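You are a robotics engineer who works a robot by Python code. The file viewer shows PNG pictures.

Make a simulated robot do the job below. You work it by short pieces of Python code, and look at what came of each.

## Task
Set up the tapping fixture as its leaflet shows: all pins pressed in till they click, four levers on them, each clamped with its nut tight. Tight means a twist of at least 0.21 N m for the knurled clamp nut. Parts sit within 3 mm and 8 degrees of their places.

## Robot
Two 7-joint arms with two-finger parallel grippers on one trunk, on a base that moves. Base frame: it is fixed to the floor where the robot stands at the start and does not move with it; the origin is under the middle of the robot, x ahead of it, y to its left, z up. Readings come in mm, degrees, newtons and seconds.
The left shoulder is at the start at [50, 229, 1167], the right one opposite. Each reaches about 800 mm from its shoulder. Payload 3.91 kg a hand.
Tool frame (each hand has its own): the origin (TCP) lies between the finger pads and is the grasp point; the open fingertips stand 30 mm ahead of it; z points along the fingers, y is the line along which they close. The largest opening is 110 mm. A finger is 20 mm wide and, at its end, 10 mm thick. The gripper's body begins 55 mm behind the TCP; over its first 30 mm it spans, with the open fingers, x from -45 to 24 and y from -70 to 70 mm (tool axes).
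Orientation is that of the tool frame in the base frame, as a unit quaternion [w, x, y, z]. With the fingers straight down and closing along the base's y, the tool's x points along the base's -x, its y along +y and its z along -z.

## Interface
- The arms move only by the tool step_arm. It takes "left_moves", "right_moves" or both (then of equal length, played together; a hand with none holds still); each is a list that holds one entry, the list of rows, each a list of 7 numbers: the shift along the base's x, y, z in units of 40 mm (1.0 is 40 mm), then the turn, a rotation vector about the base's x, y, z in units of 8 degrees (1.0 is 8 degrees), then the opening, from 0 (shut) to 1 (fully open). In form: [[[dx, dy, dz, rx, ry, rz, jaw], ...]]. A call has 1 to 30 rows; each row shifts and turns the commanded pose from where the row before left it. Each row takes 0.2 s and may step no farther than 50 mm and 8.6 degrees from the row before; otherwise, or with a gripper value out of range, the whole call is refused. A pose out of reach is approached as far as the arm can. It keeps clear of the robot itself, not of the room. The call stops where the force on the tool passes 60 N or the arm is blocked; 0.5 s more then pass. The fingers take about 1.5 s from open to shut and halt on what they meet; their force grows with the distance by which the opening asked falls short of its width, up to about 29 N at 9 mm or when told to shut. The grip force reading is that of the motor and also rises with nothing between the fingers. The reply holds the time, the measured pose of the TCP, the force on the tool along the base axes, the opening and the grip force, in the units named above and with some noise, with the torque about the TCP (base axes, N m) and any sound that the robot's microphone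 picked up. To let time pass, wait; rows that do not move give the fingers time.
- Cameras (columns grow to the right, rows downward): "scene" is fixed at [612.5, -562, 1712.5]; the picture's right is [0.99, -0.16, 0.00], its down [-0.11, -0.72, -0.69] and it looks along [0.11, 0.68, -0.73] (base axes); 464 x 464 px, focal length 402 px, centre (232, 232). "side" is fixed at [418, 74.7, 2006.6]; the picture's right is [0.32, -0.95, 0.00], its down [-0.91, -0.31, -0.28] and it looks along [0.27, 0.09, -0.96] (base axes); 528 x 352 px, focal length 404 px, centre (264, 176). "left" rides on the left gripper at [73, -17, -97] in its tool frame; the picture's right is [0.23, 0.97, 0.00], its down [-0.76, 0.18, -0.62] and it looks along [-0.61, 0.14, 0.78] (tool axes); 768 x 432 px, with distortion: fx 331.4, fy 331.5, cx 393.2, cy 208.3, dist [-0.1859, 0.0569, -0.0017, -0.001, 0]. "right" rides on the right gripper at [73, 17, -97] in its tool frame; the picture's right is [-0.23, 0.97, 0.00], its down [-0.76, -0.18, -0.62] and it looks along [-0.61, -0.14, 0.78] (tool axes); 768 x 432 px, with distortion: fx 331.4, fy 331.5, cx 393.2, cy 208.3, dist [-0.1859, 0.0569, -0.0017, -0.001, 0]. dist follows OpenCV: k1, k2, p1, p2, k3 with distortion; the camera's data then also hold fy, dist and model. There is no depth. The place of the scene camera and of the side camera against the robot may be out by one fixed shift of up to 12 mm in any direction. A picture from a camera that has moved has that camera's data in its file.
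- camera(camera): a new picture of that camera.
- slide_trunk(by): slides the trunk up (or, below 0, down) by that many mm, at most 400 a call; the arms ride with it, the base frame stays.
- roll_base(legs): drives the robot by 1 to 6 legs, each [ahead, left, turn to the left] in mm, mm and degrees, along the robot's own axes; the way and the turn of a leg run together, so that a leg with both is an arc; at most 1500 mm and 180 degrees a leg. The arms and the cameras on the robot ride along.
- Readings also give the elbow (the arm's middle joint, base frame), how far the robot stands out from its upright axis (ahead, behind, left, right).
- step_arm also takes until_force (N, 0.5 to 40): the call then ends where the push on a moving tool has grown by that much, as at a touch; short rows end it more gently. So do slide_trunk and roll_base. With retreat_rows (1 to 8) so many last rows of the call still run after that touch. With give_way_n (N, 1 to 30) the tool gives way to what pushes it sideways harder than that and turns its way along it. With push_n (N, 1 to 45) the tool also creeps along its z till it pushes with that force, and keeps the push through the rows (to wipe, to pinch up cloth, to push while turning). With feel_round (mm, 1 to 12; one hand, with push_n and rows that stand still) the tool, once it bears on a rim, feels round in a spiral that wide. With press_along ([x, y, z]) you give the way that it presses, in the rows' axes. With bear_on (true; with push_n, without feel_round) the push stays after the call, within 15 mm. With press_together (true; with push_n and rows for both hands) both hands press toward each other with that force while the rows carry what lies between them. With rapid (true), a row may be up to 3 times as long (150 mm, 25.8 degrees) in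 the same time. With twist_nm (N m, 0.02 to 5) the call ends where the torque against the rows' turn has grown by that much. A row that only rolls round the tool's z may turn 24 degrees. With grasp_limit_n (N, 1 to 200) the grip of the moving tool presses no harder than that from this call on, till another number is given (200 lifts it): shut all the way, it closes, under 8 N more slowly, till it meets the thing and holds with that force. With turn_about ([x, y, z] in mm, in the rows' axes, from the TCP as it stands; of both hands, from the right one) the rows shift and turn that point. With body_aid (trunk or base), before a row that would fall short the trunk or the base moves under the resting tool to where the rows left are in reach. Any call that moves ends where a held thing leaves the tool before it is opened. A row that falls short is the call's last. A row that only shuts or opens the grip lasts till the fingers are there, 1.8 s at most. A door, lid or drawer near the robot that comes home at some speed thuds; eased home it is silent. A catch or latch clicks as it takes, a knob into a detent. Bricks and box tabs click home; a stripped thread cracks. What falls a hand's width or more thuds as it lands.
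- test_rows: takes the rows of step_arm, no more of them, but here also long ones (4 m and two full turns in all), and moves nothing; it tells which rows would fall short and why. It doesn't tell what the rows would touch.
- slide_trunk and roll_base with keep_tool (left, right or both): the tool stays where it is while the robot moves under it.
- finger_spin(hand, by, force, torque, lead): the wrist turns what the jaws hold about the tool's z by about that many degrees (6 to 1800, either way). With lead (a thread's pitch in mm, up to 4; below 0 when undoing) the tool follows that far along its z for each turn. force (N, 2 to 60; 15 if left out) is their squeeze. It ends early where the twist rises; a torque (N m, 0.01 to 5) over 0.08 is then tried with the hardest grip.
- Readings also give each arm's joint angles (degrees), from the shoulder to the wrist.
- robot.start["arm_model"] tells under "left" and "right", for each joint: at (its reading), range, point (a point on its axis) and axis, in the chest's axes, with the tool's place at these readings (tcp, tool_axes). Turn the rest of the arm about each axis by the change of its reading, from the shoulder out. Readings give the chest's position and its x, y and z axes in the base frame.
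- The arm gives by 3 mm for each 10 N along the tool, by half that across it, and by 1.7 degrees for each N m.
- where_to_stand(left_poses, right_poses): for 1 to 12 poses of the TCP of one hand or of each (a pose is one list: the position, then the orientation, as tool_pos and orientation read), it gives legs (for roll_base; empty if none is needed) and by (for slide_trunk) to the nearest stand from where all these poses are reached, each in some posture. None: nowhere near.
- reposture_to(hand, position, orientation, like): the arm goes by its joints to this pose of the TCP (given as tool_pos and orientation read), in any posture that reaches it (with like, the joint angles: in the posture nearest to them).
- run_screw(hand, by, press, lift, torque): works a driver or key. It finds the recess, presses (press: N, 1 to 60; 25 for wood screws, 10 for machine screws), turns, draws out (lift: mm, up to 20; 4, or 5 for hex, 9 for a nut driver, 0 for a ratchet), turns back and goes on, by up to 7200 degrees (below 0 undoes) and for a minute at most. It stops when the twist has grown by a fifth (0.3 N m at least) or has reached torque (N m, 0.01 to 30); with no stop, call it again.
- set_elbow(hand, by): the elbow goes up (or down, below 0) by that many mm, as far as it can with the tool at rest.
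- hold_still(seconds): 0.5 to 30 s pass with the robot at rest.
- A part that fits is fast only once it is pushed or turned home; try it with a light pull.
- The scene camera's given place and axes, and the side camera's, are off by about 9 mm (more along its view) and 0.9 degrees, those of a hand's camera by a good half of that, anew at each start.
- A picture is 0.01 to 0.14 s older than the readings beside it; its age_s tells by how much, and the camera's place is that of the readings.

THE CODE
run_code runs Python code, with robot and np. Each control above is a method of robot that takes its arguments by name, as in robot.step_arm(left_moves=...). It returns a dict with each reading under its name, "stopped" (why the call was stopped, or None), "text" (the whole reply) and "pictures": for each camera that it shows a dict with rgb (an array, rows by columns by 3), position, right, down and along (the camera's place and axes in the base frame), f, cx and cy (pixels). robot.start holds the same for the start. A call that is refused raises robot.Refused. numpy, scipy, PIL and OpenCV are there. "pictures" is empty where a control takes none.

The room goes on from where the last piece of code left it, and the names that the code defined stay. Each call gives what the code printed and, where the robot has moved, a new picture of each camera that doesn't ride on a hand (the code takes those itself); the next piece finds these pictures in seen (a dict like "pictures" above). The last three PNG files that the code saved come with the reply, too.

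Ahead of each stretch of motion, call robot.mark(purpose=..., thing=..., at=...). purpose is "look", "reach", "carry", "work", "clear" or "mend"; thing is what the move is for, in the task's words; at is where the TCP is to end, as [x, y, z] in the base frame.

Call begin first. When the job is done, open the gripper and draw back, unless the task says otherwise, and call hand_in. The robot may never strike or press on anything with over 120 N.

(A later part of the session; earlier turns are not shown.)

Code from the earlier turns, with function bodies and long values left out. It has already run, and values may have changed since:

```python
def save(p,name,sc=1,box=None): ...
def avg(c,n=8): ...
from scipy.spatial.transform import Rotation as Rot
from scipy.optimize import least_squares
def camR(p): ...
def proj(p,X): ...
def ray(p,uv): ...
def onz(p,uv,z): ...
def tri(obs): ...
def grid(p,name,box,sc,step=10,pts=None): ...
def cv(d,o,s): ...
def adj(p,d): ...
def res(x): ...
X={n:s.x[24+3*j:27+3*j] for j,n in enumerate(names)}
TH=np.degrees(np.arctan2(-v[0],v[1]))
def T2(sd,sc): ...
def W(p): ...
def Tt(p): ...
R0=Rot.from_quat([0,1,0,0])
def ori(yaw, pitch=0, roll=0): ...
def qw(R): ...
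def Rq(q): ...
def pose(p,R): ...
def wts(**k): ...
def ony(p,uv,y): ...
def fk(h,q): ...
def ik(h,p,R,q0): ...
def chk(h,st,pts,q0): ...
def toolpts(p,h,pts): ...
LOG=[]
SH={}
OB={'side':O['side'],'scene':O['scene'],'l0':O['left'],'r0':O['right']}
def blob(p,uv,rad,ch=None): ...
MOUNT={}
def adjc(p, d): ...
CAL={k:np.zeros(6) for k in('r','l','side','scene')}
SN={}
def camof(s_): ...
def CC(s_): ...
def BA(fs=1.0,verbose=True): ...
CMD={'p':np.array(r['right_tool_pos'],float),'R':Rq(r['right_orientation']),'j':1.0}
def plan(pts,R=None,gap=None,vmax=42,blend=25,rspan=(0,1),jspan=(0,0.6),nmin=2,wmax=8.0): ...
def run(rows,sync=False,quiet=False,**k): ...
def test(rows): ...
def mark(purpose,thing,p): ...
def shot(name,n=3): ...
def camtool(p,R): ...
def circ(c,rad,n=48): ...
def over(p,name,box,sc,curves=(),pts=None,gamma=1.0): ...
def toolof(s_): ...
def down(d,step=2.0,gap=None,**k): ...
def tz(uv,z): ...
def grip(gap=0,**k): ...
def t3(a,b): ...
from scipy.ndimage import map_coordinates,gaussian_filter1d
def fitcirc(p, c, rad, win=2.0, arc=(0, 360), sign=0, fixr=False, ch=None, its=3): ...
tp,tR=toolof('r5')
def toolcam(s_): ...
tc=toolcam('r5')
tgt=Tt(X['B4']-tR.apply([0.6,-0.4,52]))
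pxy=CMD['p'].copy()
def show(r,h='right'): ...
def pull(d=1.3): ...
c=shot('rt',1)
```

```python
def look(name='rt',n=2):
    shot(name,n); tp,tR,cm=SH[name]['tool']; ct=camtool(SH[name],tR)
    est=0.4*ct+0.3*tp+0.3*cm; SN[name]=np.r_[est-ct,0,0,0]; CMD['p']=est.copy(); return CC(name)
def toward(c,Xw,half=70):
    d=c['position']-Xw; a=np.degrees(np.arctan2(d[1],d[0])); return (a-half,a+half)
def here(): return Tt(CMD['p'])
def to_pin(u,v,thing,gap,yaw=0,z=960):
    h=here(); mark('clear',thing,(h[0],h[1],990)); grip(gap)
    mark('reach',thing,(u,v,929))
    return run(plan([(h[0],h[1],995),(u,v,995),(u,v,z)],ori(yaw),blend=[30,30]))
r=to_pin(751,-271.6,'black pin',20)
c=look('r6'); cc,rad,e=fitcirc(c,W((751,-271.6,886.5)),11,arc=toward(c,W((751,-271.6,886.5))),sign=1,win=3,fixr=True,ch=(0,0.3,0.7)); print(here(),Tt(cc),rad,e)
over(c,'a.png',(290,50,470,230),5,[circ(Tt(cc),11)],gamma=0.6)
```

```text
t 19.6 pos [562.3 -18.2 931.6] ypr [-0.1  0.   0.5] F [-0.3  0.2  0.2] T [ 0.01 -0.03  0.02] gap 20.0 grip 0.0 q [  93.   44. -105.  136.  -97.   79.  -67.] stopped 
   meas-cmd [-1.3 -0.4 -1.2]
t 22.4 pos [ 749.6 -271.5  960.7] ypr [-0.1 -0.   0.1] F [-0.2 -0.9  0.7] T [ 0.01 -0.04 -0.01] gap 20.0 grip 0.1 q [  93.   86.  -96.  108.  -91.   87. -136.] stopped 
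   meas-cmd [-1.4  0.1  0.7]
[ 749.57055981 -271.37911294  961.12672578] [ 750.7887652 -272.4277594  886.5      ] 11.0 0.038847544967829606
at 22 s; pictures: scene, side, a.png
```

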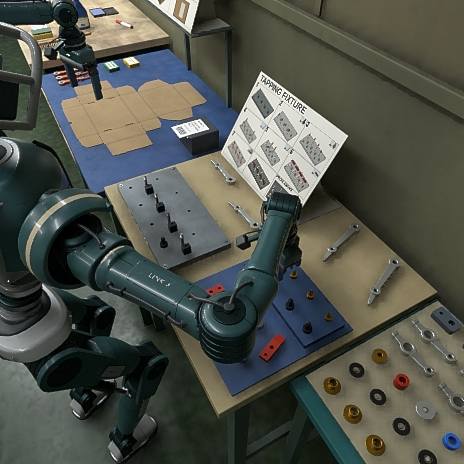

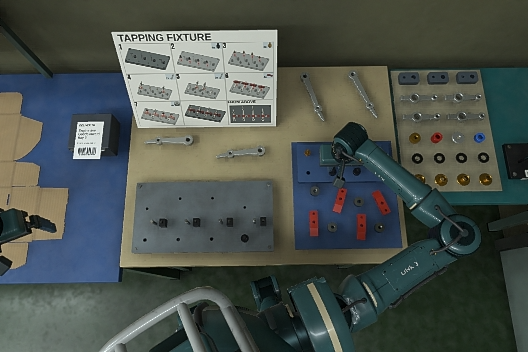

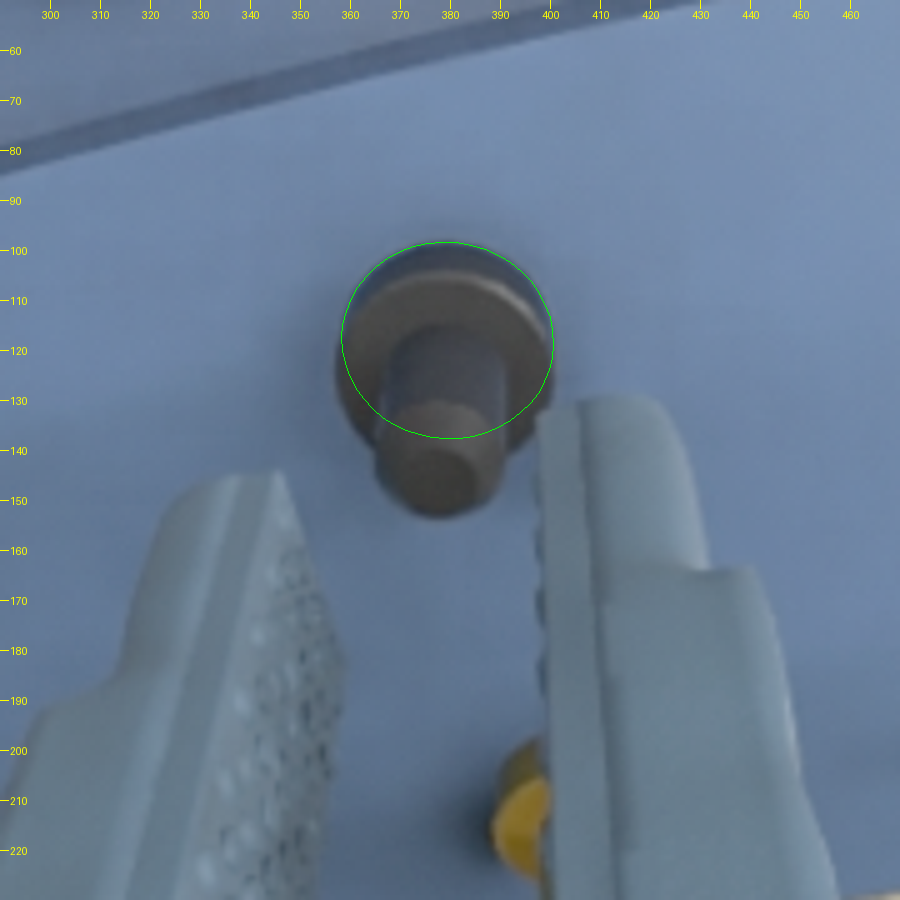

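```python
def take_and_carry(cc,hole,thing,zg=929.6,yaw=0,zh=978):
    t=Tt(cc-CMD['R'].apply([0.3,-0.5,0])); run(plan([(t[0],t[1],zg)])); r=grip(0)
    assert 5<r['right_finger_gap']<13
    h=Tt(X[hole]); mark('carry',thing,(h[0],h[1],932))
    rows=plan([(t[0],t[1],1008),(h[0],h[1],1012),(h[0],h[1],zh)],ori(yaw),blend=[38,30])
    assert 'every row' in test(rows)
    return run(rows)
def meas_hole(name,hole,rc,zc=42.6):
    c=look(name); cc,rad,e=fitcirc(c,X[hole],5.1 if hole[0]=='B' else 4.1,sign=1,win=3)
    tc=toolcam(name); pc,pr,pe=fitcirc(tc,(0.5,-0.5,zc),rc,arc=(-40,60),sign=1 if hole[0]=='B' else 0,win=2.5,fixr=True,ch=None if hole[0]=='B' else (0,0,1))
    tgt=Tt(cc-CMD['R'].apply([pc[0],pc[1],0]))
    print('tool',np.round(here(),1),'hole',np.round(Tt(cc),1),round(rad,2),round(e,2),'pin',np.round(pc,2),round(pe,2),'tgt',np.round(tgt,1))
    tp,tR=toolof(name)
    over(c,'a.png',(290,50,470,230),5,[circ(Tt(cc),rad),circ(Tt(tp+tR.apply(pc)),rc)],gamma=0.6)
    return tgt
take_and_carry(cc,'B3','black pin'); tgt=meas_hole('r7','B3',11)
```

```text
t 23.4 pos [ 752.7 -273.3  929.2] ypr [-0.1 -0.   0.1] F [-0.1  0.3  0.9] T [ 0.01 -0.    0.02] gap 19.9 grip 0.0 q [  89.   85.  -98.  107.  -93.   81. -136.] stopped 
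   meas-cmd [ 1.6 -1.3 -0.4]
t 24.2 pos [ 752.9 -273.   929.3] ypr [-0.1 -0.   0.1] F [-0.2  0.4  0.4] T [ 0.03  0.04 -0.01] gap 10.5 grip 29.4 q [  89.   85.  -98.  107.  -93.   81. -136.] stopped 
   meas-cmd [ 1.8 -1.1 -0.3]
14 rows: every row is in reach
t 27.4 pos [565.   72.2 976.2] ypr [-0.1 -0.   0.1] F [ 0.3 -0.7 -0.5] T [-0.   -0.01 -0.01] gap 10.5 grip 29.0 q [ 93.  27. -94. 122. -89.  86. -64.] stopped 
   meas-cmd [ 2.2 -1.8 -1.8]
tool [564.7  73.6 976.5] hole [561.4  73.8 888.9] 5.06 0.06 pin [ 2.21 -0.51 42.6 ] 0.04 tgt [563.6  74.3 888.9]
at 27 s; pictures: scene, side, a.png
```

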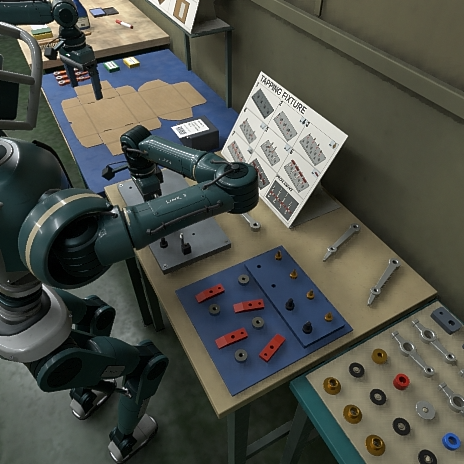

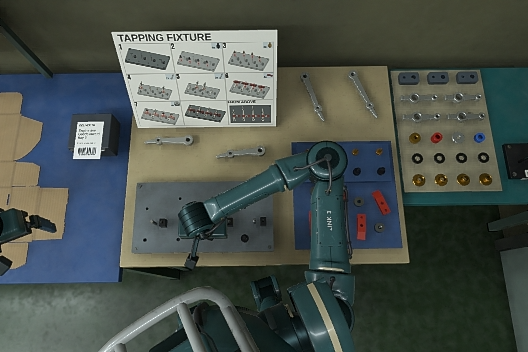

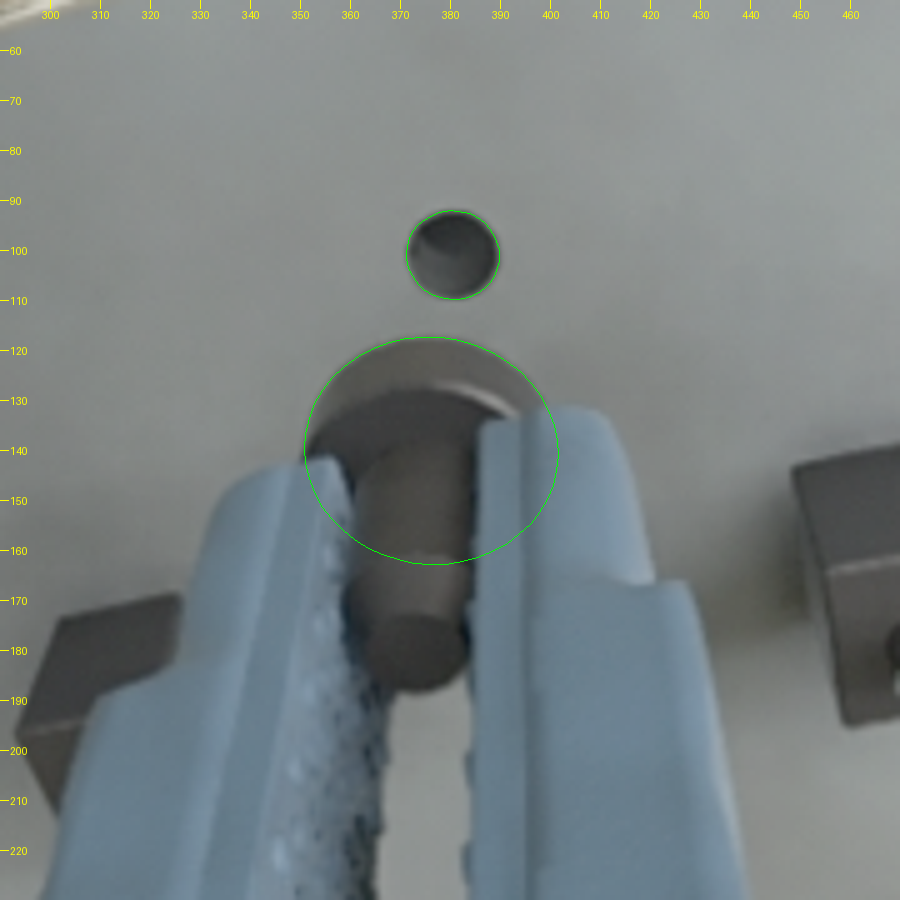

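```python
def relocate(name,refs):
    c=look(name); ds=[]
    for n,Xr in refs.items():
        uv=proj(c,Xr)[0]
        cc,rad,e=fitcirc(c,Xr,5.1 if n[0]=='B' else 4.1,sign=1,win=3); print(n,np.round(uv),np.round(Tt(Xr-cc),2),round(rad,2),round(e,2)); ds.append(Xr-cc)
    return ds
c=CC('r7'); refs={n:fitcirc(c,X[n],5.1 if n[0]=='B' else 4.1,sign=1,win=3)[0] for n in('B2','S4','S2','S1')}
run(plan([(tgt[0],tgt[1],951)]))
ds=relocate('r8',refs); print(here())
grid(CC('r8'),'b.png',(0,0,768,330),2,20,pts=proj(CC('r8'),[X[n] for n in X if n[0] in 'BSUP']))
```

```text
t 28.3 pos [564.   74.2 950.8] ypr [-0.1 -0.   0.1] F [-0.5 -0.7  0.3] T [ 0.   -0.02  0.01] gap 10.5 grip 28.8 q [ 91.  26. -96. 122. -93.  85. -63.] stopped 
   meas-cmd [ 0.4 -0.1 -0.2]
B2 [567.  86.] [-0.97 -0.14  0.  ] 5.07 0.03
S4 [281. 270.] [-1.02  0.04  0.  ] 4.09 0.17
S2 [552. 254.] [-1.25 -0.11  0.  ] 4.03 0.14
S1 [689. 197.] [-1.3  -0.51  0.  ] 4.05 0.09
[563.93203739  74.71992224 950.53672578]
at 28 s; pictures: scene, side, b.png
```

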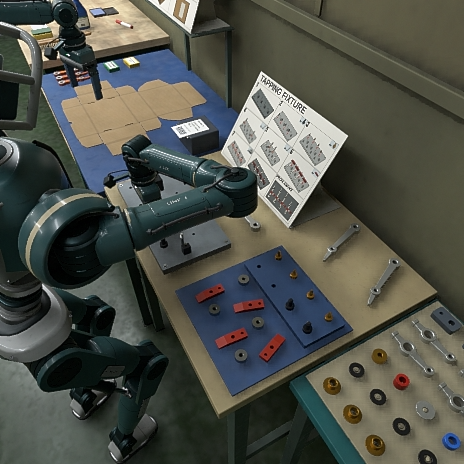

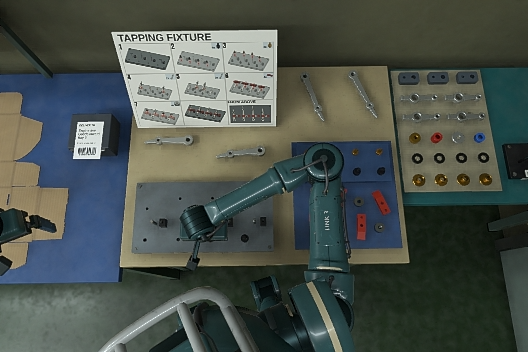

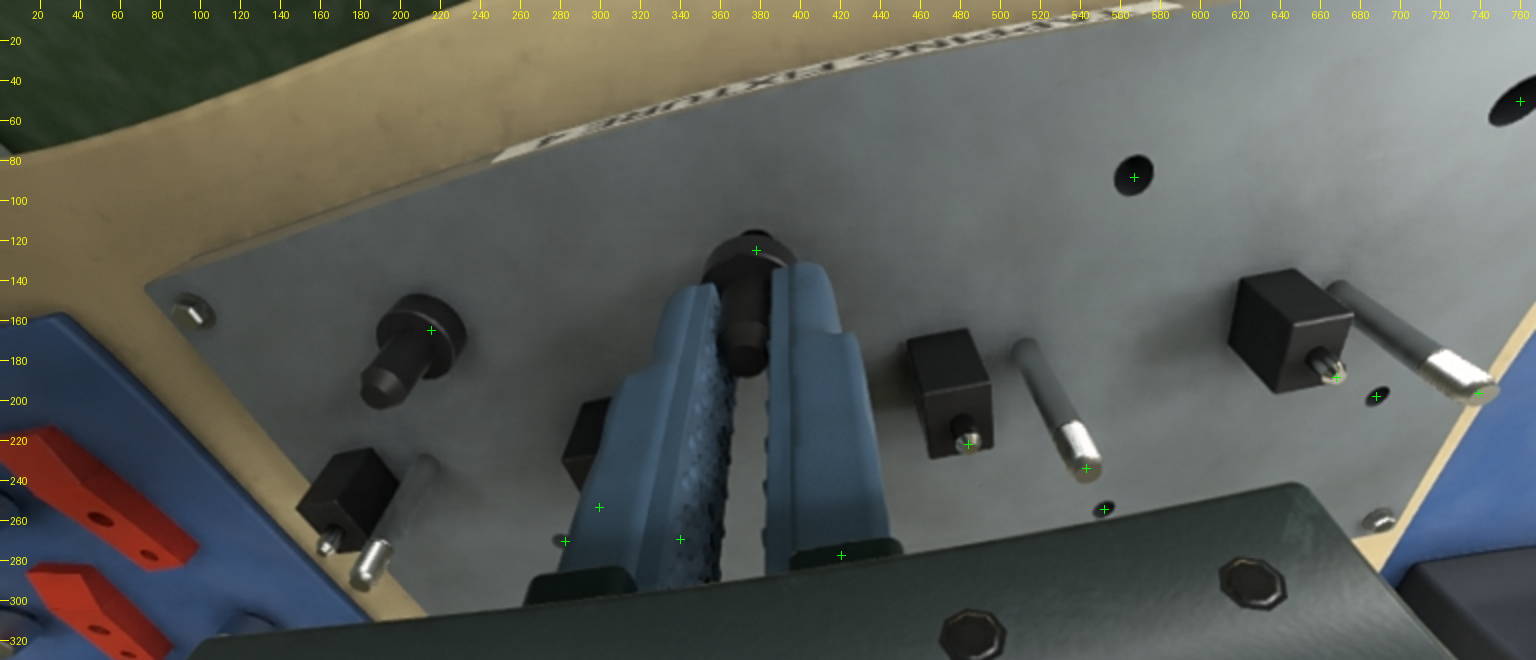

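```python
def guarded(tgt,zend,force,step=3.0,**k):
    d=W((tgt[0],tgt[1],zend))-CMD['p']; n=int(np.ceil(abs(d[2])/step)); R=CMD['R']
    rows=[[0,0,d[2]/n/40,0,0,0,CMD['j']] for i in range(n)]; rows[0][0]=d[0]/40; rows[0][1]=d[1]/40
    r=run([[float(a) for a in w] for w in rows],until_force=force,**k)
    if r['stopped']: CMD['p']=W((tgt[0],tgt[1],r['right_tool_pos'][2])); CMD['R']=R
    return r
def press(tgt,thing,zs=931.5):
    mark('work',thing,(tgt[0],tgt[1],zs)); r=guarded(tgt,zs-9,14)
    ok='heard' in r and r['right_tool_pos'][2]<zs+3
    if ok: 
        r=pull(1.5); ok=r['right_mean force'][2]<-1.5
    print('OK' if ok else 'CHECK'); return ok
CMD['p']=CMD['p']+ds[0]
ok=press(tgt,'black pin')
def find_pin(name,u,v,rc=11):
    c=look(name); Xw=W((u,v,886.5))
    cc,rad,e=fitcirc(c,Xw,rc,arc=toward(c,Xw),sign=1,win=3,fixr=True,ch=(0,0.3,0.7) if rc>10 else (-0.3,0,1)); print('tool',np.round(here(),1),'pin',np.round(Tt(cc),1),round(e,2))
    over(c,'b.png',(290,50,470,230),4,[circ(Tt(cc),rc)],gamma=0.6); assert e<0.25; return cc
if ok:
    to_pin(751.1,-341.7,'black pin',20); cc=find_pin('r9',751.1,-341.7)
    take_and_carry(cc,'B2','black pin'); tgt=meas_hole('r10','B2',11)
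```

```text
t 31.0 pos [564.5  74.6 930.9] ypr [0.  0.1 0.2] F [-3.5  1.6 -0.2] T [ 0.13  0.06 -0.03] gap 10.5 grip 28.7 q [ 88.  26. -98. 121. -96.  83. -64.] stopped stopped in row 10 (right hand): the force on the tool changed by as much as was asked; the
   extra {'heard': 'snap'}
   meas-cmd [0.9 0.2 8.4]
t 31.7 pos [564.4  74.4 930.9] ypr [-0.1  0.   0.5] F [-1.3  3.6 -3.2] T [ 0.12  0.02 -0.03] gap 10.5 grip 29.1 q [ 88.  26. -98. 122. -96.  83. -64.] stopped 
   meas-cmd [ 0.8  0.1 -1.5]
OK
t 32.7 pos [564.5  74.4 930.9] ypr [-0.1  0.   0.5] F [-0.2  0.2  0.2] T [ 0.01 -0.   -0.01] gap 19.7 grip 0.1 q [ 88.  26. -98. 121. -96.  83. -64.] stopped 
   meas-cmd [ 0.9  0.  -1.5]
t 36.2 pos [ 749.8 -344.4  959.3] ypr [ 0.  -0.1 -0. ] F [-0.5 -0.2 -0.2] T [-0.02  0.02  0.03] gap 19.7 grip 0.1 q [  87.   93.  -91.  103.  -91.   86. -149.] stopped 
   meas-cmd [-1.3 -2.7 -0.7]
tool [ 750.6 -343.4  959.5] pin [ 750.8 -342.1  886.5] 0.04
t 37.3 pos [ 750.6 -344.   930.2] ypr [ 0.  -0.1 -0.1] F [-0.3 -0.1 -0.5] T [-0.04 -0.01 -0.03] gap 19.7 grip 0.1 q [  84.   92.  -93.  103.  -92.   81. -148.] stopped 
   meas-cmd [-0.5 -2.4  0.6]
t 37.8 pos [ 750.7 -343.9  930.2] ypr [ 0.  -0.1 -0.1] F [0.2 0.  0.1] T [0.01 0.02 0.  ] gap 10.9 grip 28.7 q [  84.   92.  -93.  103.  -92.   81. -148.] stopped 
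   meas-cmd [-0.5 -2.3  0.6]
18 rows: every row is in reach
t 41.8 pos [564.7 167.8 977.4] ypr [-0.1 -0.1 -0.1] F [ 1.1  0.6 -0.7] T [-0.01  0.    0.  ] gap 10.9 grip 29.0 q [ 94.  10. -94. 103. -87.  86. -66.] stopped 
   meas-cmd [ 2.   1.6 -0.6]
tool [564.4 167.7 977. ] hole [561.9 165.3 888.9] 5.1 0.05 pin [ 0.37 -0.34 42.6 ] 0.04 tgt [562.2 165.6 888.9]
at 42 s; pictures: scene, side, b.png, a.png
```

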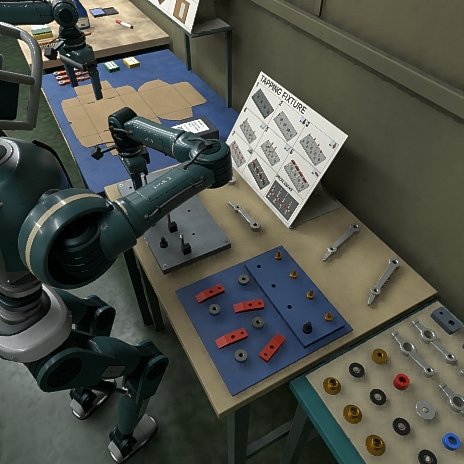

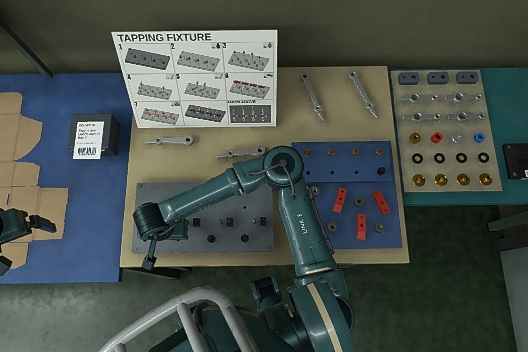

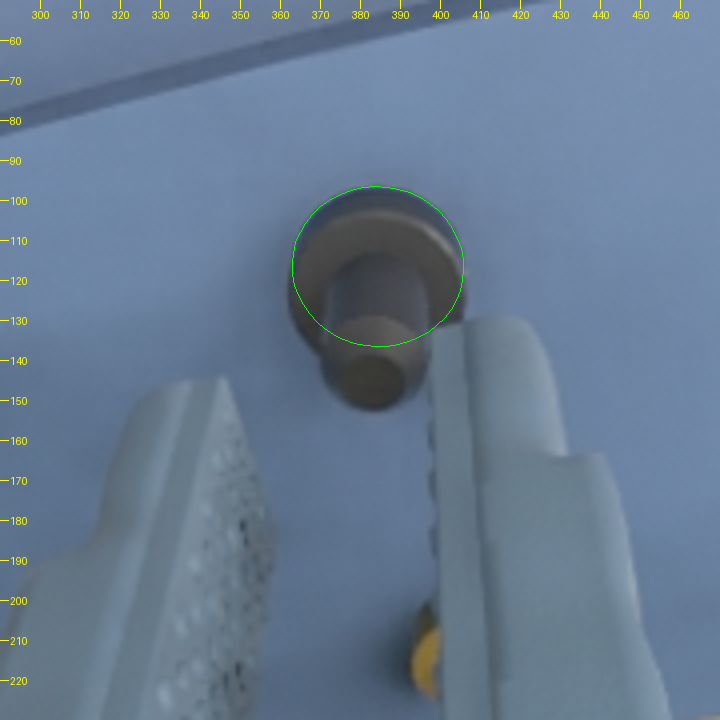

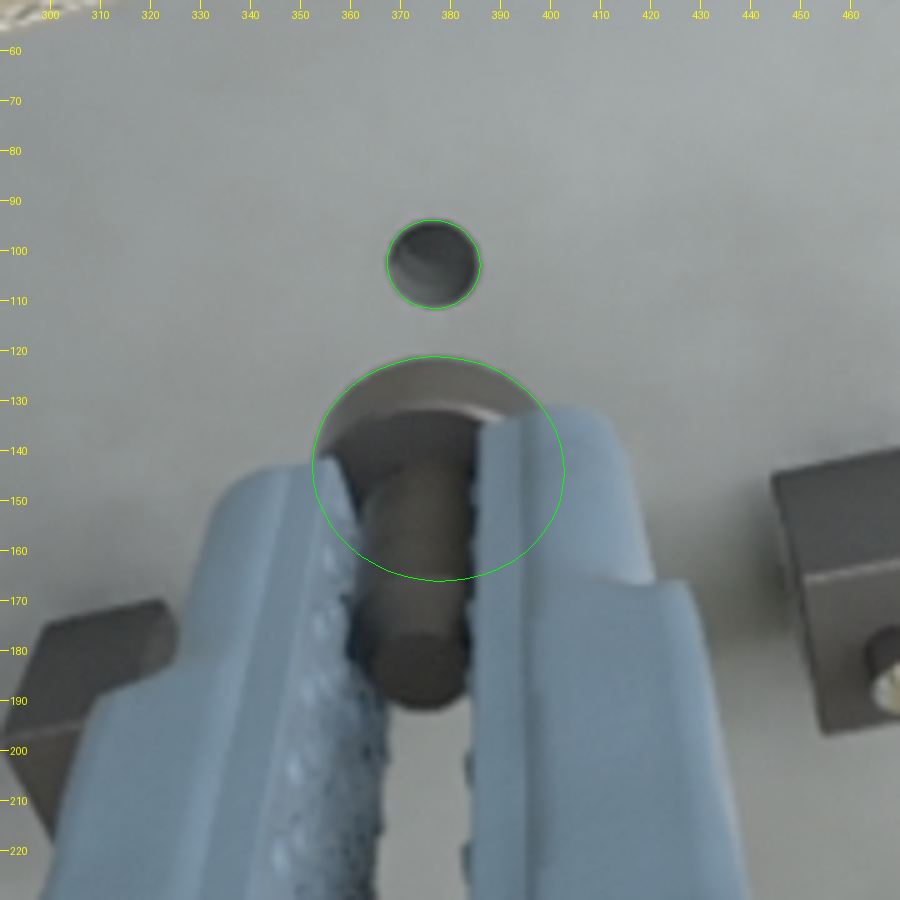

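```python
DONE={'B4','B3'}
def fitref(c,n,Xr):
    if n in DONE: return fitcirc(c,Xr,11 if n[0]=='B' else 9,arc=toward(c,Xr,75),sign=1,win=3,fixr=True,ch=None if n[0]=='B' else (0,0,1))
    return fitcirc(c,Xr,5.1 if n[0]=='B' else 4.1,sign=1,win=3)
def visible(c,Xr,m=14):
    u,v=proj(c,Xr)[0]
    if not(m<u<768-m and m<v<330-0.138*u-m): return False
    if v>120-m and 325-(v-130)*0.33-m<u<420+(v-130)*0.22+m: return False
    return True
def lower(tgt,prev,name,z=951,names=None):
    c=CC(prev); refs={}
    for n in (names or [a+b for a in 'BS' for b in '1234']):
        if visible(c,X[n]):
            cc,rad,e=fitref(c,n,X[n])
            if e<0.2: refs[n]=cc
    run(plan([(tgt[0],tgt[1],z)])); c=look(name); ds=[];ws=[]
    for n,Xr in refs.items():
        if visible(c,Xr):
            cc,rad,e=fitref(c,n,Xr); print('  ',n,np.round(Tt(Xr-cc),2),round(e,2))
            if e<0.2: ds.append(Xr-cc); ws.append(1/np.linalg.norm(Xr-c['position'])**4)
    if ds: CMD['p']=CMD['p']+np.average(ds,0,ws)
    print('   off',np.round(here()[:2]-tgt[:2],2)); assert np.linalg.norm(here()[:2]-tgt[:2])<3
lower(tgt,'r10','r11'); ok=press(tgt,'black pin')
if ok:
    DONE.add('B2')
    to_pin(751.1,-412.2,'black pin',20); cc=find_pin('r12',751.1,-412.2)
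    take_and_carry(cc,'B1','black pin'); tgt=meas_hole('r13','B1',11)
```

```text
t 42.9 pos [562.  163.  951.4] ypr [ 0.  -0.1 -0.1] F [ 0.2  0.  -0.9] T [0.01 0.03 0.03] gap 10.9 grip 28.6 q [ 91.  10. -96. 104. -90.  84. -65.] stopped 
   meas-cmd [-0.2 -2.6  0.4]
   B1 [ 0.27 -0.01  0.  ] 0.03
   B3 [ 0.12 -0.34  0.  ] 0.04
   B4 [ 0.09 -0.38  0.  ] 0.08
   S1 [ 0.6  -0.18  0.  ] 0.12
   S4 [0.17 0.43 0.  ] 0.32
   off [-0.14 -1.24]
t 45.5 pos [562.5 166.6 931.4] ypr [ 0.  -0.   0.2] F [-0.7  0.5  1.6] T [ 0.01 -0.03  0.02] gap 10.9 grip 28.7 q [ 89.  10. -98. 103. -93.  82. -65.] stopped stopped in row 10 (right hand): the force on the tool changed by as much as was asked; the
   extra {'heard': 'snap'}
   meas-cmd [0.2 1.  8.9]
t 46.2 pos [562.4 166.5 931.4] ypr [-0.1 -0.2  0.3] F [ 1.8  2.6 -2.4] T [ 0.06 -0.03 -0.01] gap 10.9 grip 29.4 q [ 89.  10. -98. 104. -93.  82. -65.] stopped 
   meas-cmd [ 0.2  0.9 -1.5]
OK
t 46.8 pos [561.6 165.1 932.5] ypr [ 0.  -0.   0.1] F [ 0.6  1.3 -1.1] T [-0.02 -0.02  0.03] gap 20.0 grip 0.0 q [ 89.  10. -98. 103. -92.  83. -65.] stopped 
   meas-cmd [-0.6 -0.5 -0.4]
t 51.0 pos [ 751.2 -412.9  957.1] ypr [ 0.  0. -0.] F [ 0.2 -0.3  0.5] T [0.01 0.03 0.  ] gap 20.0 grip 0.1 q [  93.   97.  -96.   95.  -91.   87. -161.] stopped 
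   meas-cmd [ 0.1 -0.7 -2.9]
tool [ 751.1 -412.4  958.5] pin [ 750.8 -412.5  886.5] 0.04
t 52.1 pos [ 752.4 -411.8  929.6] ypr [ 0.  0. -0.] F [ 0.5 -0.2 -0.3] T [0.   0.01 0.  ] gap 20.0 grip 0.0 q [  90.   97.  -99.   95.  -91.   81. -161.] stopped 
   meas-cmd [1.3 0.2 0. ]
t 52.6 pos [ 752.4 -411.8  929.7] ypr [ 0.  0. -0.] F [0.1 0.2 0.2] T [ 0.    0.   -0.01] gap 10.7 grip 28.6 q [  90.   97.  -99.   95.  -91.   81. -161.] stopped 
   meas-cmd [1.3 0.2 0.1]
21 rows: every row is in reach
t 57.4 pos [560.6 260.4 979.6] ypr [-0.1 -0.   0.2] F [ 0.4 -0.  -0.9] T [-0.01 -0.01 -0.02] gap 10.7 grip 28.9 q [ 94.  -7. -94.  80. -86.  87. -72.] stopped 
   meas-cmd [-2.   2.1  1.6]
tool [561.4 260.  978.5] hole [563.  257.2 888.9] 5.03 0.04 pin [ 0.85 -0.4  42.6 ] 0.03 tgt [563.8 257.6 888.9]
at 57 s; pictures: scene, side, b.png, a.png
```

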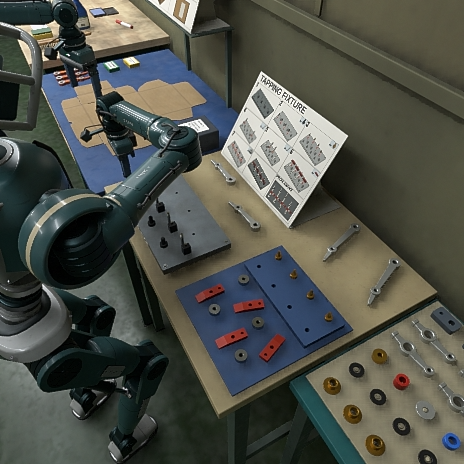

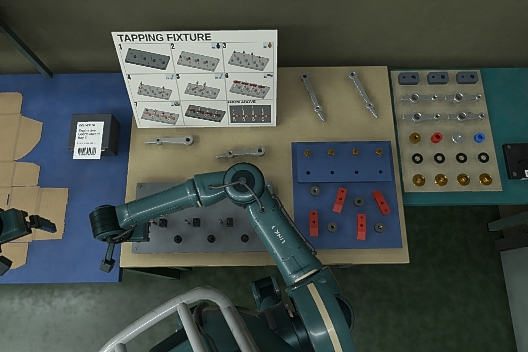

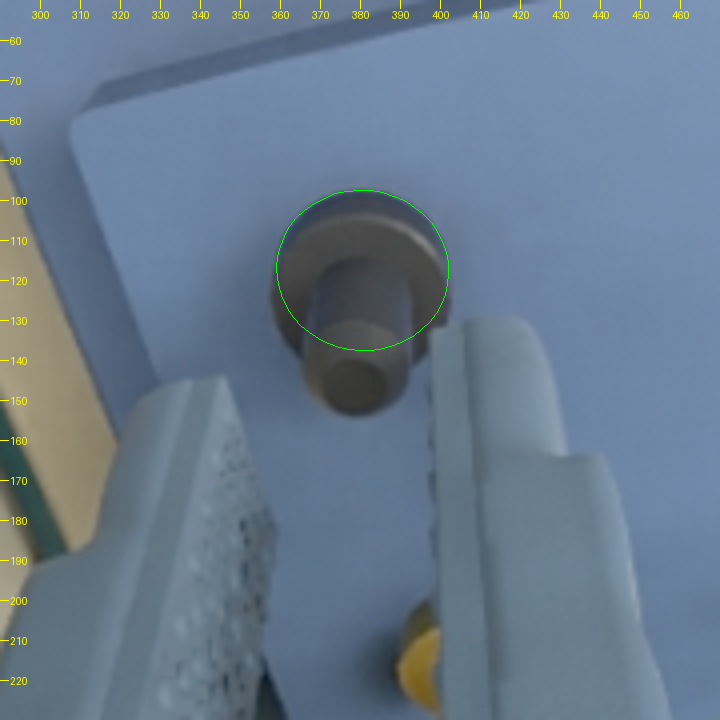

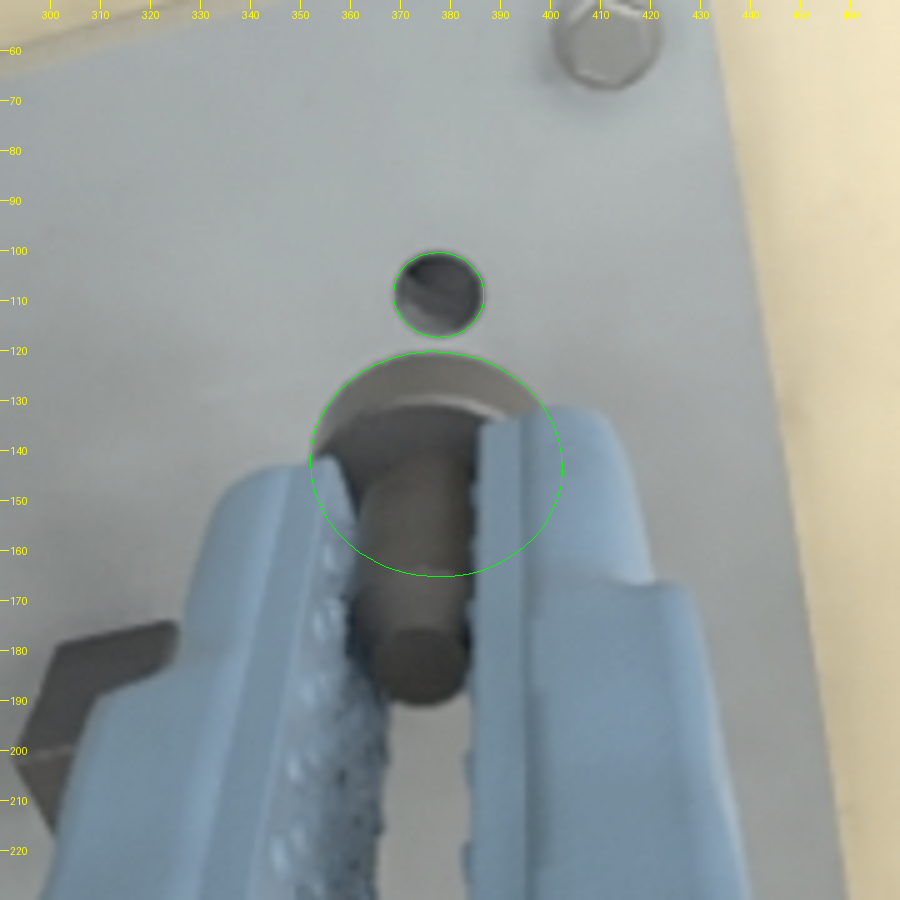

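```python
def to_pin(u,v,thing,gap,yaw=0,z=960,rel=None):
    h=here(); mark('clear',thing if rel is None else rel[1],(h[0],h[1],990)); grip(gap if rel is None else rel[0])
    mark('reach',thing,(u,v,929))
    rows=plan([(h[0],h[1],995),(u,v,995),(u,v,z)],ori(yaw),gap=gap,blend=[30,30],jspan=(0.3,0.5)); assert 'every row' in test(rows)
    return run(rows)
lower(tgt,'r13','r14'); ok=press(tgt,'black pin')
if ok:
    DONE.add('B1')
    to_pin(812,-201.6,'brass pin',15,rel=(20,'black pin'))
    c=look('r15'); Xw=W((812,-201.6,886.5))
    cc,rad,e=fitcirc(c,Xw,9,arc=toward(c,Xw,80),sign=1,win=3,ch=(-0.3,0,1)); print(here(),Tt(cc),rad,e)
    over(c,'b.png',(290,50,470,230),6,[circ(Tt(cc),rad),circ(Tt(cc)+[0,0,8],rad),circ(Tt(cc)+[0,0,8],4)],gamma=0.6)
```

```text
t 58.3 pos [563.6 258.7 951.1] ypr [-0.1 -0.   0.2] F [-1.1 -0.1 -0.2] T [-0.02 -0.02 -0.04] gap 10.7 grip 28.7 q [ 91.  -6. -96.  80. -88.  84. -72.] stopped 
   meas-cmd [-0.2  1.1  0.1]
   B2 [ 1.03 -0.84  0.  ] 0.08
   B3 [ 0.94 -0.68  0.  ] 0.09
   S4 [ 0.53 -0.45  0.  ] 0.24
   off [1.27 0.61]
t 60.1 pos [562.3 254.2 943.3] ypr [-0.1 -0.1  0.1] F [-0.6  0.   0.5] T [-0.   -0.01 -0.01] gap 10.7 grip 29.1 q [ 90.  -6. -96.  81. -89.  84. -72.] stopped stopped in row 6 (right hand): the force on the tool changed by as much as was asked; the 
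   meas-cmd [-1.5 -3.4 20.8]
CHECK
at 60 s; pictures: scene, side
```

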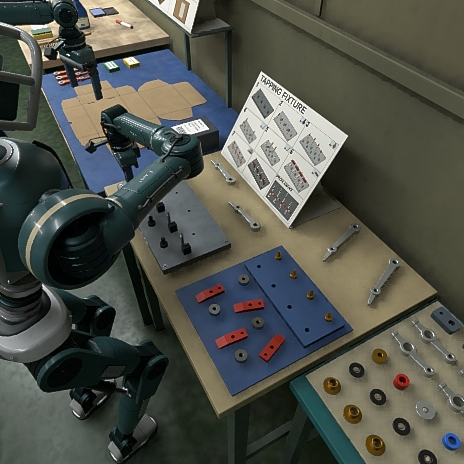

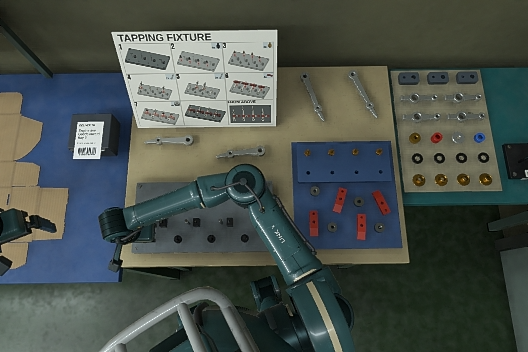

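```python
c0=CC('r13'); refs={n:fitref(c0,n,X[n])[0] for n in('B2','B3')}
c=look('r14b')
for n,Xr in refs.items():
    cc,rad,e=fitref(c,n,Xr); print(n,Tt(Xr-cc),e,'true tool',here()+Tt(Xr-cc),'tgt',tgt)
print(fitcirc(toolcam('r14b'),(0.5,-0.5,42.6),11,arc=(-40,60),sign=1,win=2.5,fixr=True))
for s_ in('r13','r14','r14b'): print(s_,Tt(toolof(s_)[0]),Tt(fitcirc(CC(s_),X['NL']*[1,1,0]+[0,0,889.5],5.6,sign=1,win=2.5)[0]))
over(c,'a.png',(290,50,470,230),5,gamma=0.6)
```

```text
B2 [ 1.07613933 -1.40142316  0.        ] 0.05656046424448924 true tool [564.02035151 254.89290166 943.27667791] tgt [563.80579432 257.58047956 888.92137727]
B3 [ 0.91967117 -1.1988344   0.        ] 0.11994383563514432 true tool [563.86388335 255.09549043 943.27667791] tgt [563.80579432 257.58047956 888.92137727]
(array([ 0.97855428,  0.00466705, 42.6       ]), np.float64(11.0), 0.14528733889593148)
r13 [561.36156899 259.49246336 978.55095254] [538.83582373 281.23750034 889.5       ]
r14 [563.99907725 258.49579856 951.61723889] [537.68632339 282.18097927 889.5       ]
r14b [562.85672659 256.03965491 943.25558268] [537.61275432 282.59926063 889.5       ]
at 60 s; pictures: a.png
```

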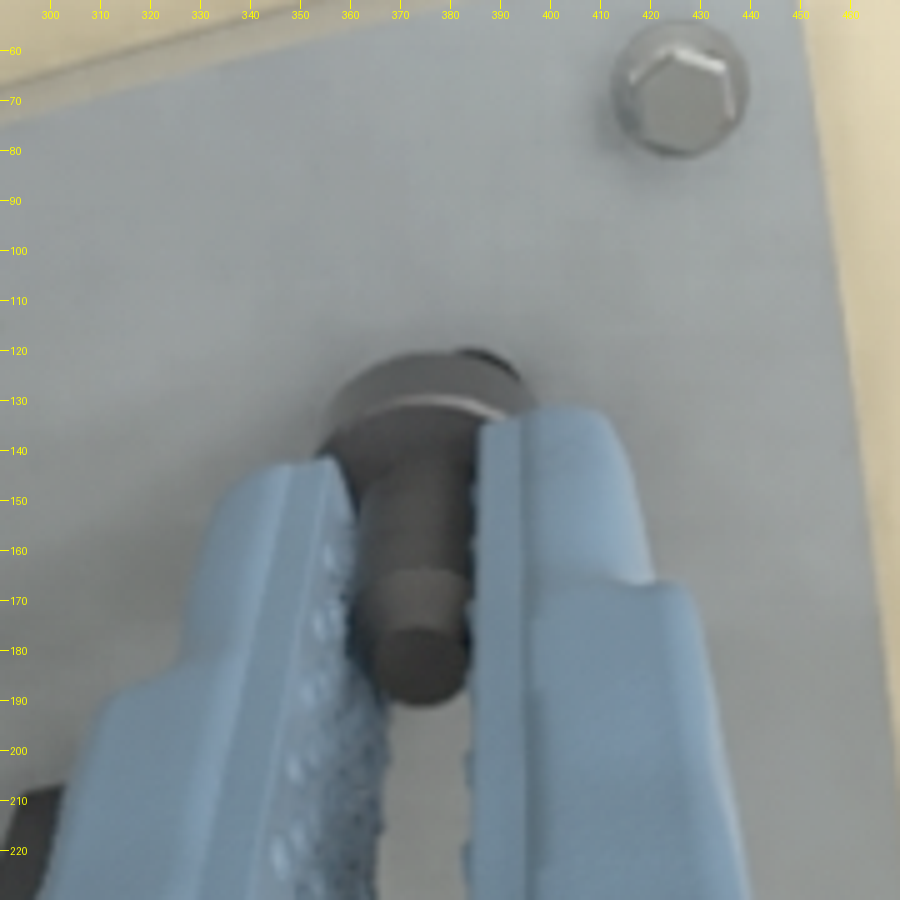

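```python
for r in LOG[-8:]: print(r['time'],np.round(Tt(r['chest position']),1),r['robot x, y, heading'],r['chest axes'][0],r['right_joint angles'])
CMD['p']=W((564.0,254.9,943.3)); mark('mend','black pin',(tgt[0],tgt[1],931.5))
run(plan([(563.9,257.2,943.6)],nmin=1))
c=look('r14c')
for n,Xr in refs.items():
    cc,rad,e=fitref(c,n,Xr); print(n,Tt(Xr-cc),e,'true tool',here()+Tt(Xr-cc),'tgt',tgt)
over(c,'a.png',(290,50,470,230),4,gamma=0.6)
```

```text
46.2 [ 241.2    2.  1167.9] [224.1, 85.8, 40.9] [0.7553, 0.6553, -0.0003] [89.4, 9.8, -97.8, 103.6, -92.8, 82.2, -64.8]
46.8 [ 241.     1.6 1168. ] [224.1, 85.8, 40.9] [0.7554, 0.6553, 0.0] [89.4, 9.7, -97.7, 103.4, -92.3, 82.6, -65.0]
51.0 [ 241.     1.6 1168.2] [224.1, 85.8, 40.9] [0.7554, 0.6553, 0.0] [93.1, 97.4, -96.5, 95.1, -90.7, 86.8, -161.1]
52.1 [ 241.     1.6 1168.2] [224.1, 85.8, 40.9] [0.7554, 0.6553, 0.0] [90.3, 96.8, -99.1, 94.8, -90.8, 81.4, -160.8]
52.6 [ 240.9    1.6 1168.2] [224.1, 85.8, 40.9] [0.7554, 0.6553, 0.0] [90.3, 96.8, -99.0, 94.8, -90.8, 81.4, -160.8]
57.4 [ 240.9    1.7 1167.4] [224.1, 85.8, 40.9] [0.7554, 0.6553, 0.0] [93.5, -6.7, -93.5, 80.4, -86.0, 86.6, -72.0]
58.3 [ 241.     1.6 1167.4] [224.1, 85.8, 40.9] [0.7554, 0.6553, -0.0001] [91.0, -6.4, -95.8, 80.3, -88.1, 84.2, -72.3]
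60.1 [ 240.8    1.6 1167.3] [224.1, 85.8, 40.9] [0.7553, 0.6553, 0.0001] [90.3, -6.0, -96.5, 81.1, -88.8, 83.5, -71.8]
t 60.6 pos [562.5 257.2 942.2] ypr [-0.1  0.  -0. ] F [ 0.7  0.5 -0.7] T [-0.01  0.    0.01] gap 10.7 grip 28.7 q [ 90.  -7. -96.  80. -89.  84. -72.] stopped 
   meas-cmd [-1.4 -0.  -1.4]
B2 [ 0.12134072 -0.00553134  0.        ] 0.05889056098890677 true tool [563.11826854 257.71894255 943.3       ] tgt [563.80579432 257.58047956 888.92137727]
B3 [0.0887731 0.2173171 0.       ] 0.11277005924667627 true tool [563.08570093 257.941791   943.3       ] tgt [563.80579432 257.58047956 888.92137727]
at 61 s; pictures: scene, side, a.png
```

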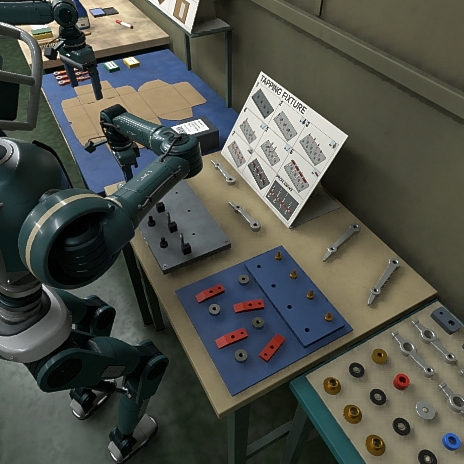

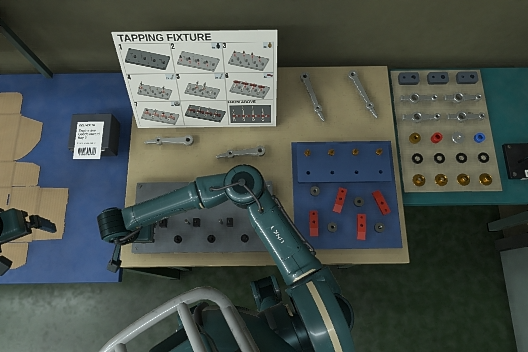

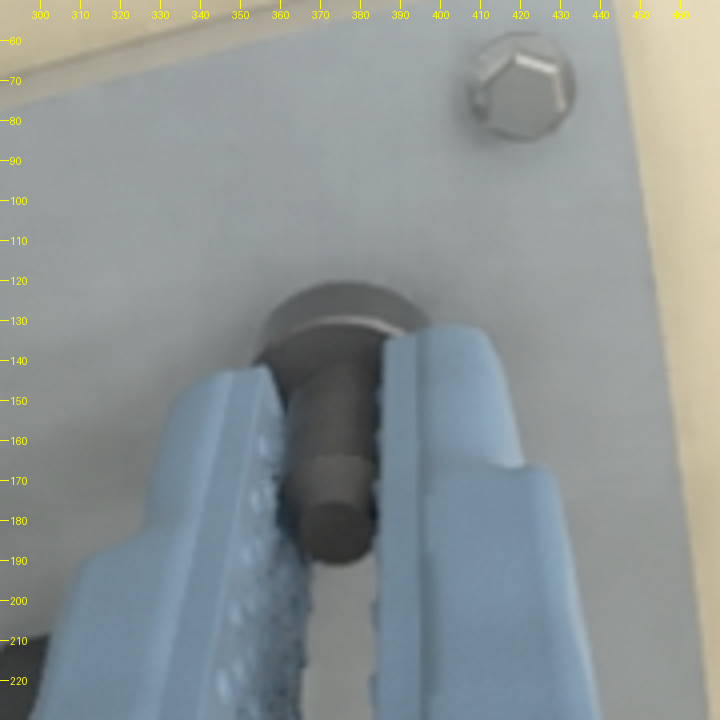

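```python
CMD['p']=W((563.4,257.7,943.3)); ok=press(tgt,'black pin')
if ok:
    DONE.add('B1')
    to_pin(812,-201.6,'brass pin',15,rel=(20,'black pin'))
    c=look('r15'); Xw=W((812,-201.6,886.5))
    cc,rad,e=fitcirc(c,Xw,9,arc=toward(c,Xw,80),sign=1,win=3,ch=(-0.3,0,1)); print(here(),Tt(cc),rad,e)
    over(c,'b.png',(290,50,470,230),6,[circ(Tt(cc),rad),circ(Tt(cc)+[0,0,8],rad),circ(Tt(cc)+[0,0,8],4)],gamma=0.6)
```

```text
t 62.7 pos [563.8 258.1 932.5] ypr [-0.1  0.1 -0.1] F [-1.5 -2.1  2.3] T [-0.11  0.04  0.05] gap 10.7 grip 29.2 q [ 89.  -7. -97.  79. -89.  83. -73.] stopped stopped in row 7 (right hand): the force on the tool changed by as much as was asked; the 
   extra {'heard': 'snap'}
   meas-cmd [ 0.   0.5 10. ]
t 63.3 pos [563.8 258.1 932.5] ypr [-0.1  0.2 -0.2] F [-1.6 -2.  -1.2] T [-0.06  0.03 -0.01] gap 10.7 grip 29.3 q [ 89.  -7. -97.  79. -89.  83. -73.] stopped 
   meas-cmd [ 0.   0.5 -1.5]
CHECK
at 63 s; pictures: scene, side
```

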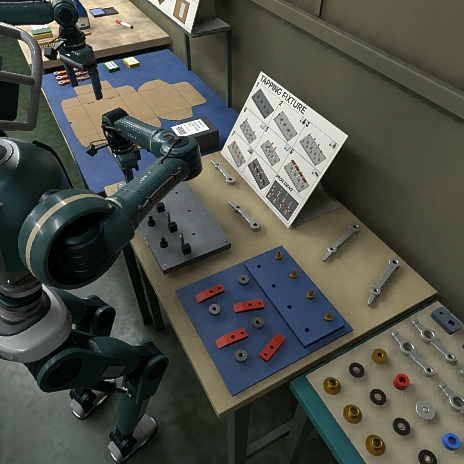

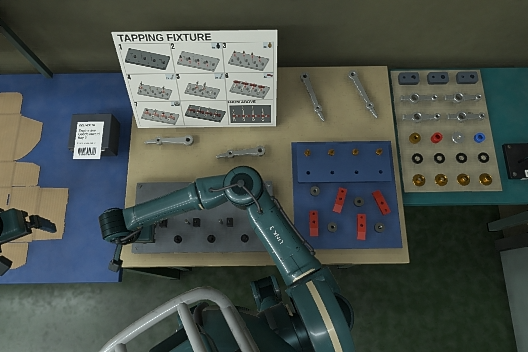

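```python
def press(tgt,thing,zs=931.5):
    mark('work',thing,(tgt[0],tgt[1],zs)); r=guarded(tgt,zs-9,14)
    ok='heard' in r and r['right_tool_pos'][2]<zs+3
    if ok: 
        r=pull(2.0); ok=r['right_mean force'][2]<-1.5
    print('OK' if ok else 'CHECK'); return ok
DONE.add('B1')
to_pin(812,-201.6,'brass pin',15,rel=(20,'black pin'))
c=look('r15'); Xw=W((812,-201.6,886.5))
cc,rad,e=fitcirc(c,Xw,9,arc=toward(c,Xw,80),sign=1,win=3,ch=(-0.3,0,1)); print(here(),Tt(cc),rad,e)
over(c,'b.png',(290,50,470,230),6,[circ(Tt(cc),rad),circ(Tt(cc)+[0,0,8],rad),circ(Tt(cc)+[0,0,8],4)],gamma=0.6)
```

```text
t 63.9 pos [563.5 258.4 933.5] ypr [-0.1 -0.2  0.2] F [-0.5 -0.7 -1. ] T [-0.01 -0.01 -0.02] gap 19.8 grip 0.0 q [ 89.  -7. -97.  80. -90.  82. -72.] stopped 
   meas-cmd [-0.3  0.8 -0.5]
17 rows: every row is in reach
t 67.7 pos [ 812.7 -201.4  958.5] ypr [-0.1  0.2  0.2] F [0.2 0.3 0. ] T [-0.   -0.03 -0.04] gap 16.5 grip 0.0 q [  92.   68.  -96.   94.  -89.   86. -133.] stopped 
   meas-cmd [ 0.7  0.2 -1.5]
[ 813.45261196 -201.29738475  959.74728758] [ 808.85109869 -201.86048972  886.5       ] 8.57232904998446 0.036004434127862694
at 68 s; pictures: scene, side, b.png
```

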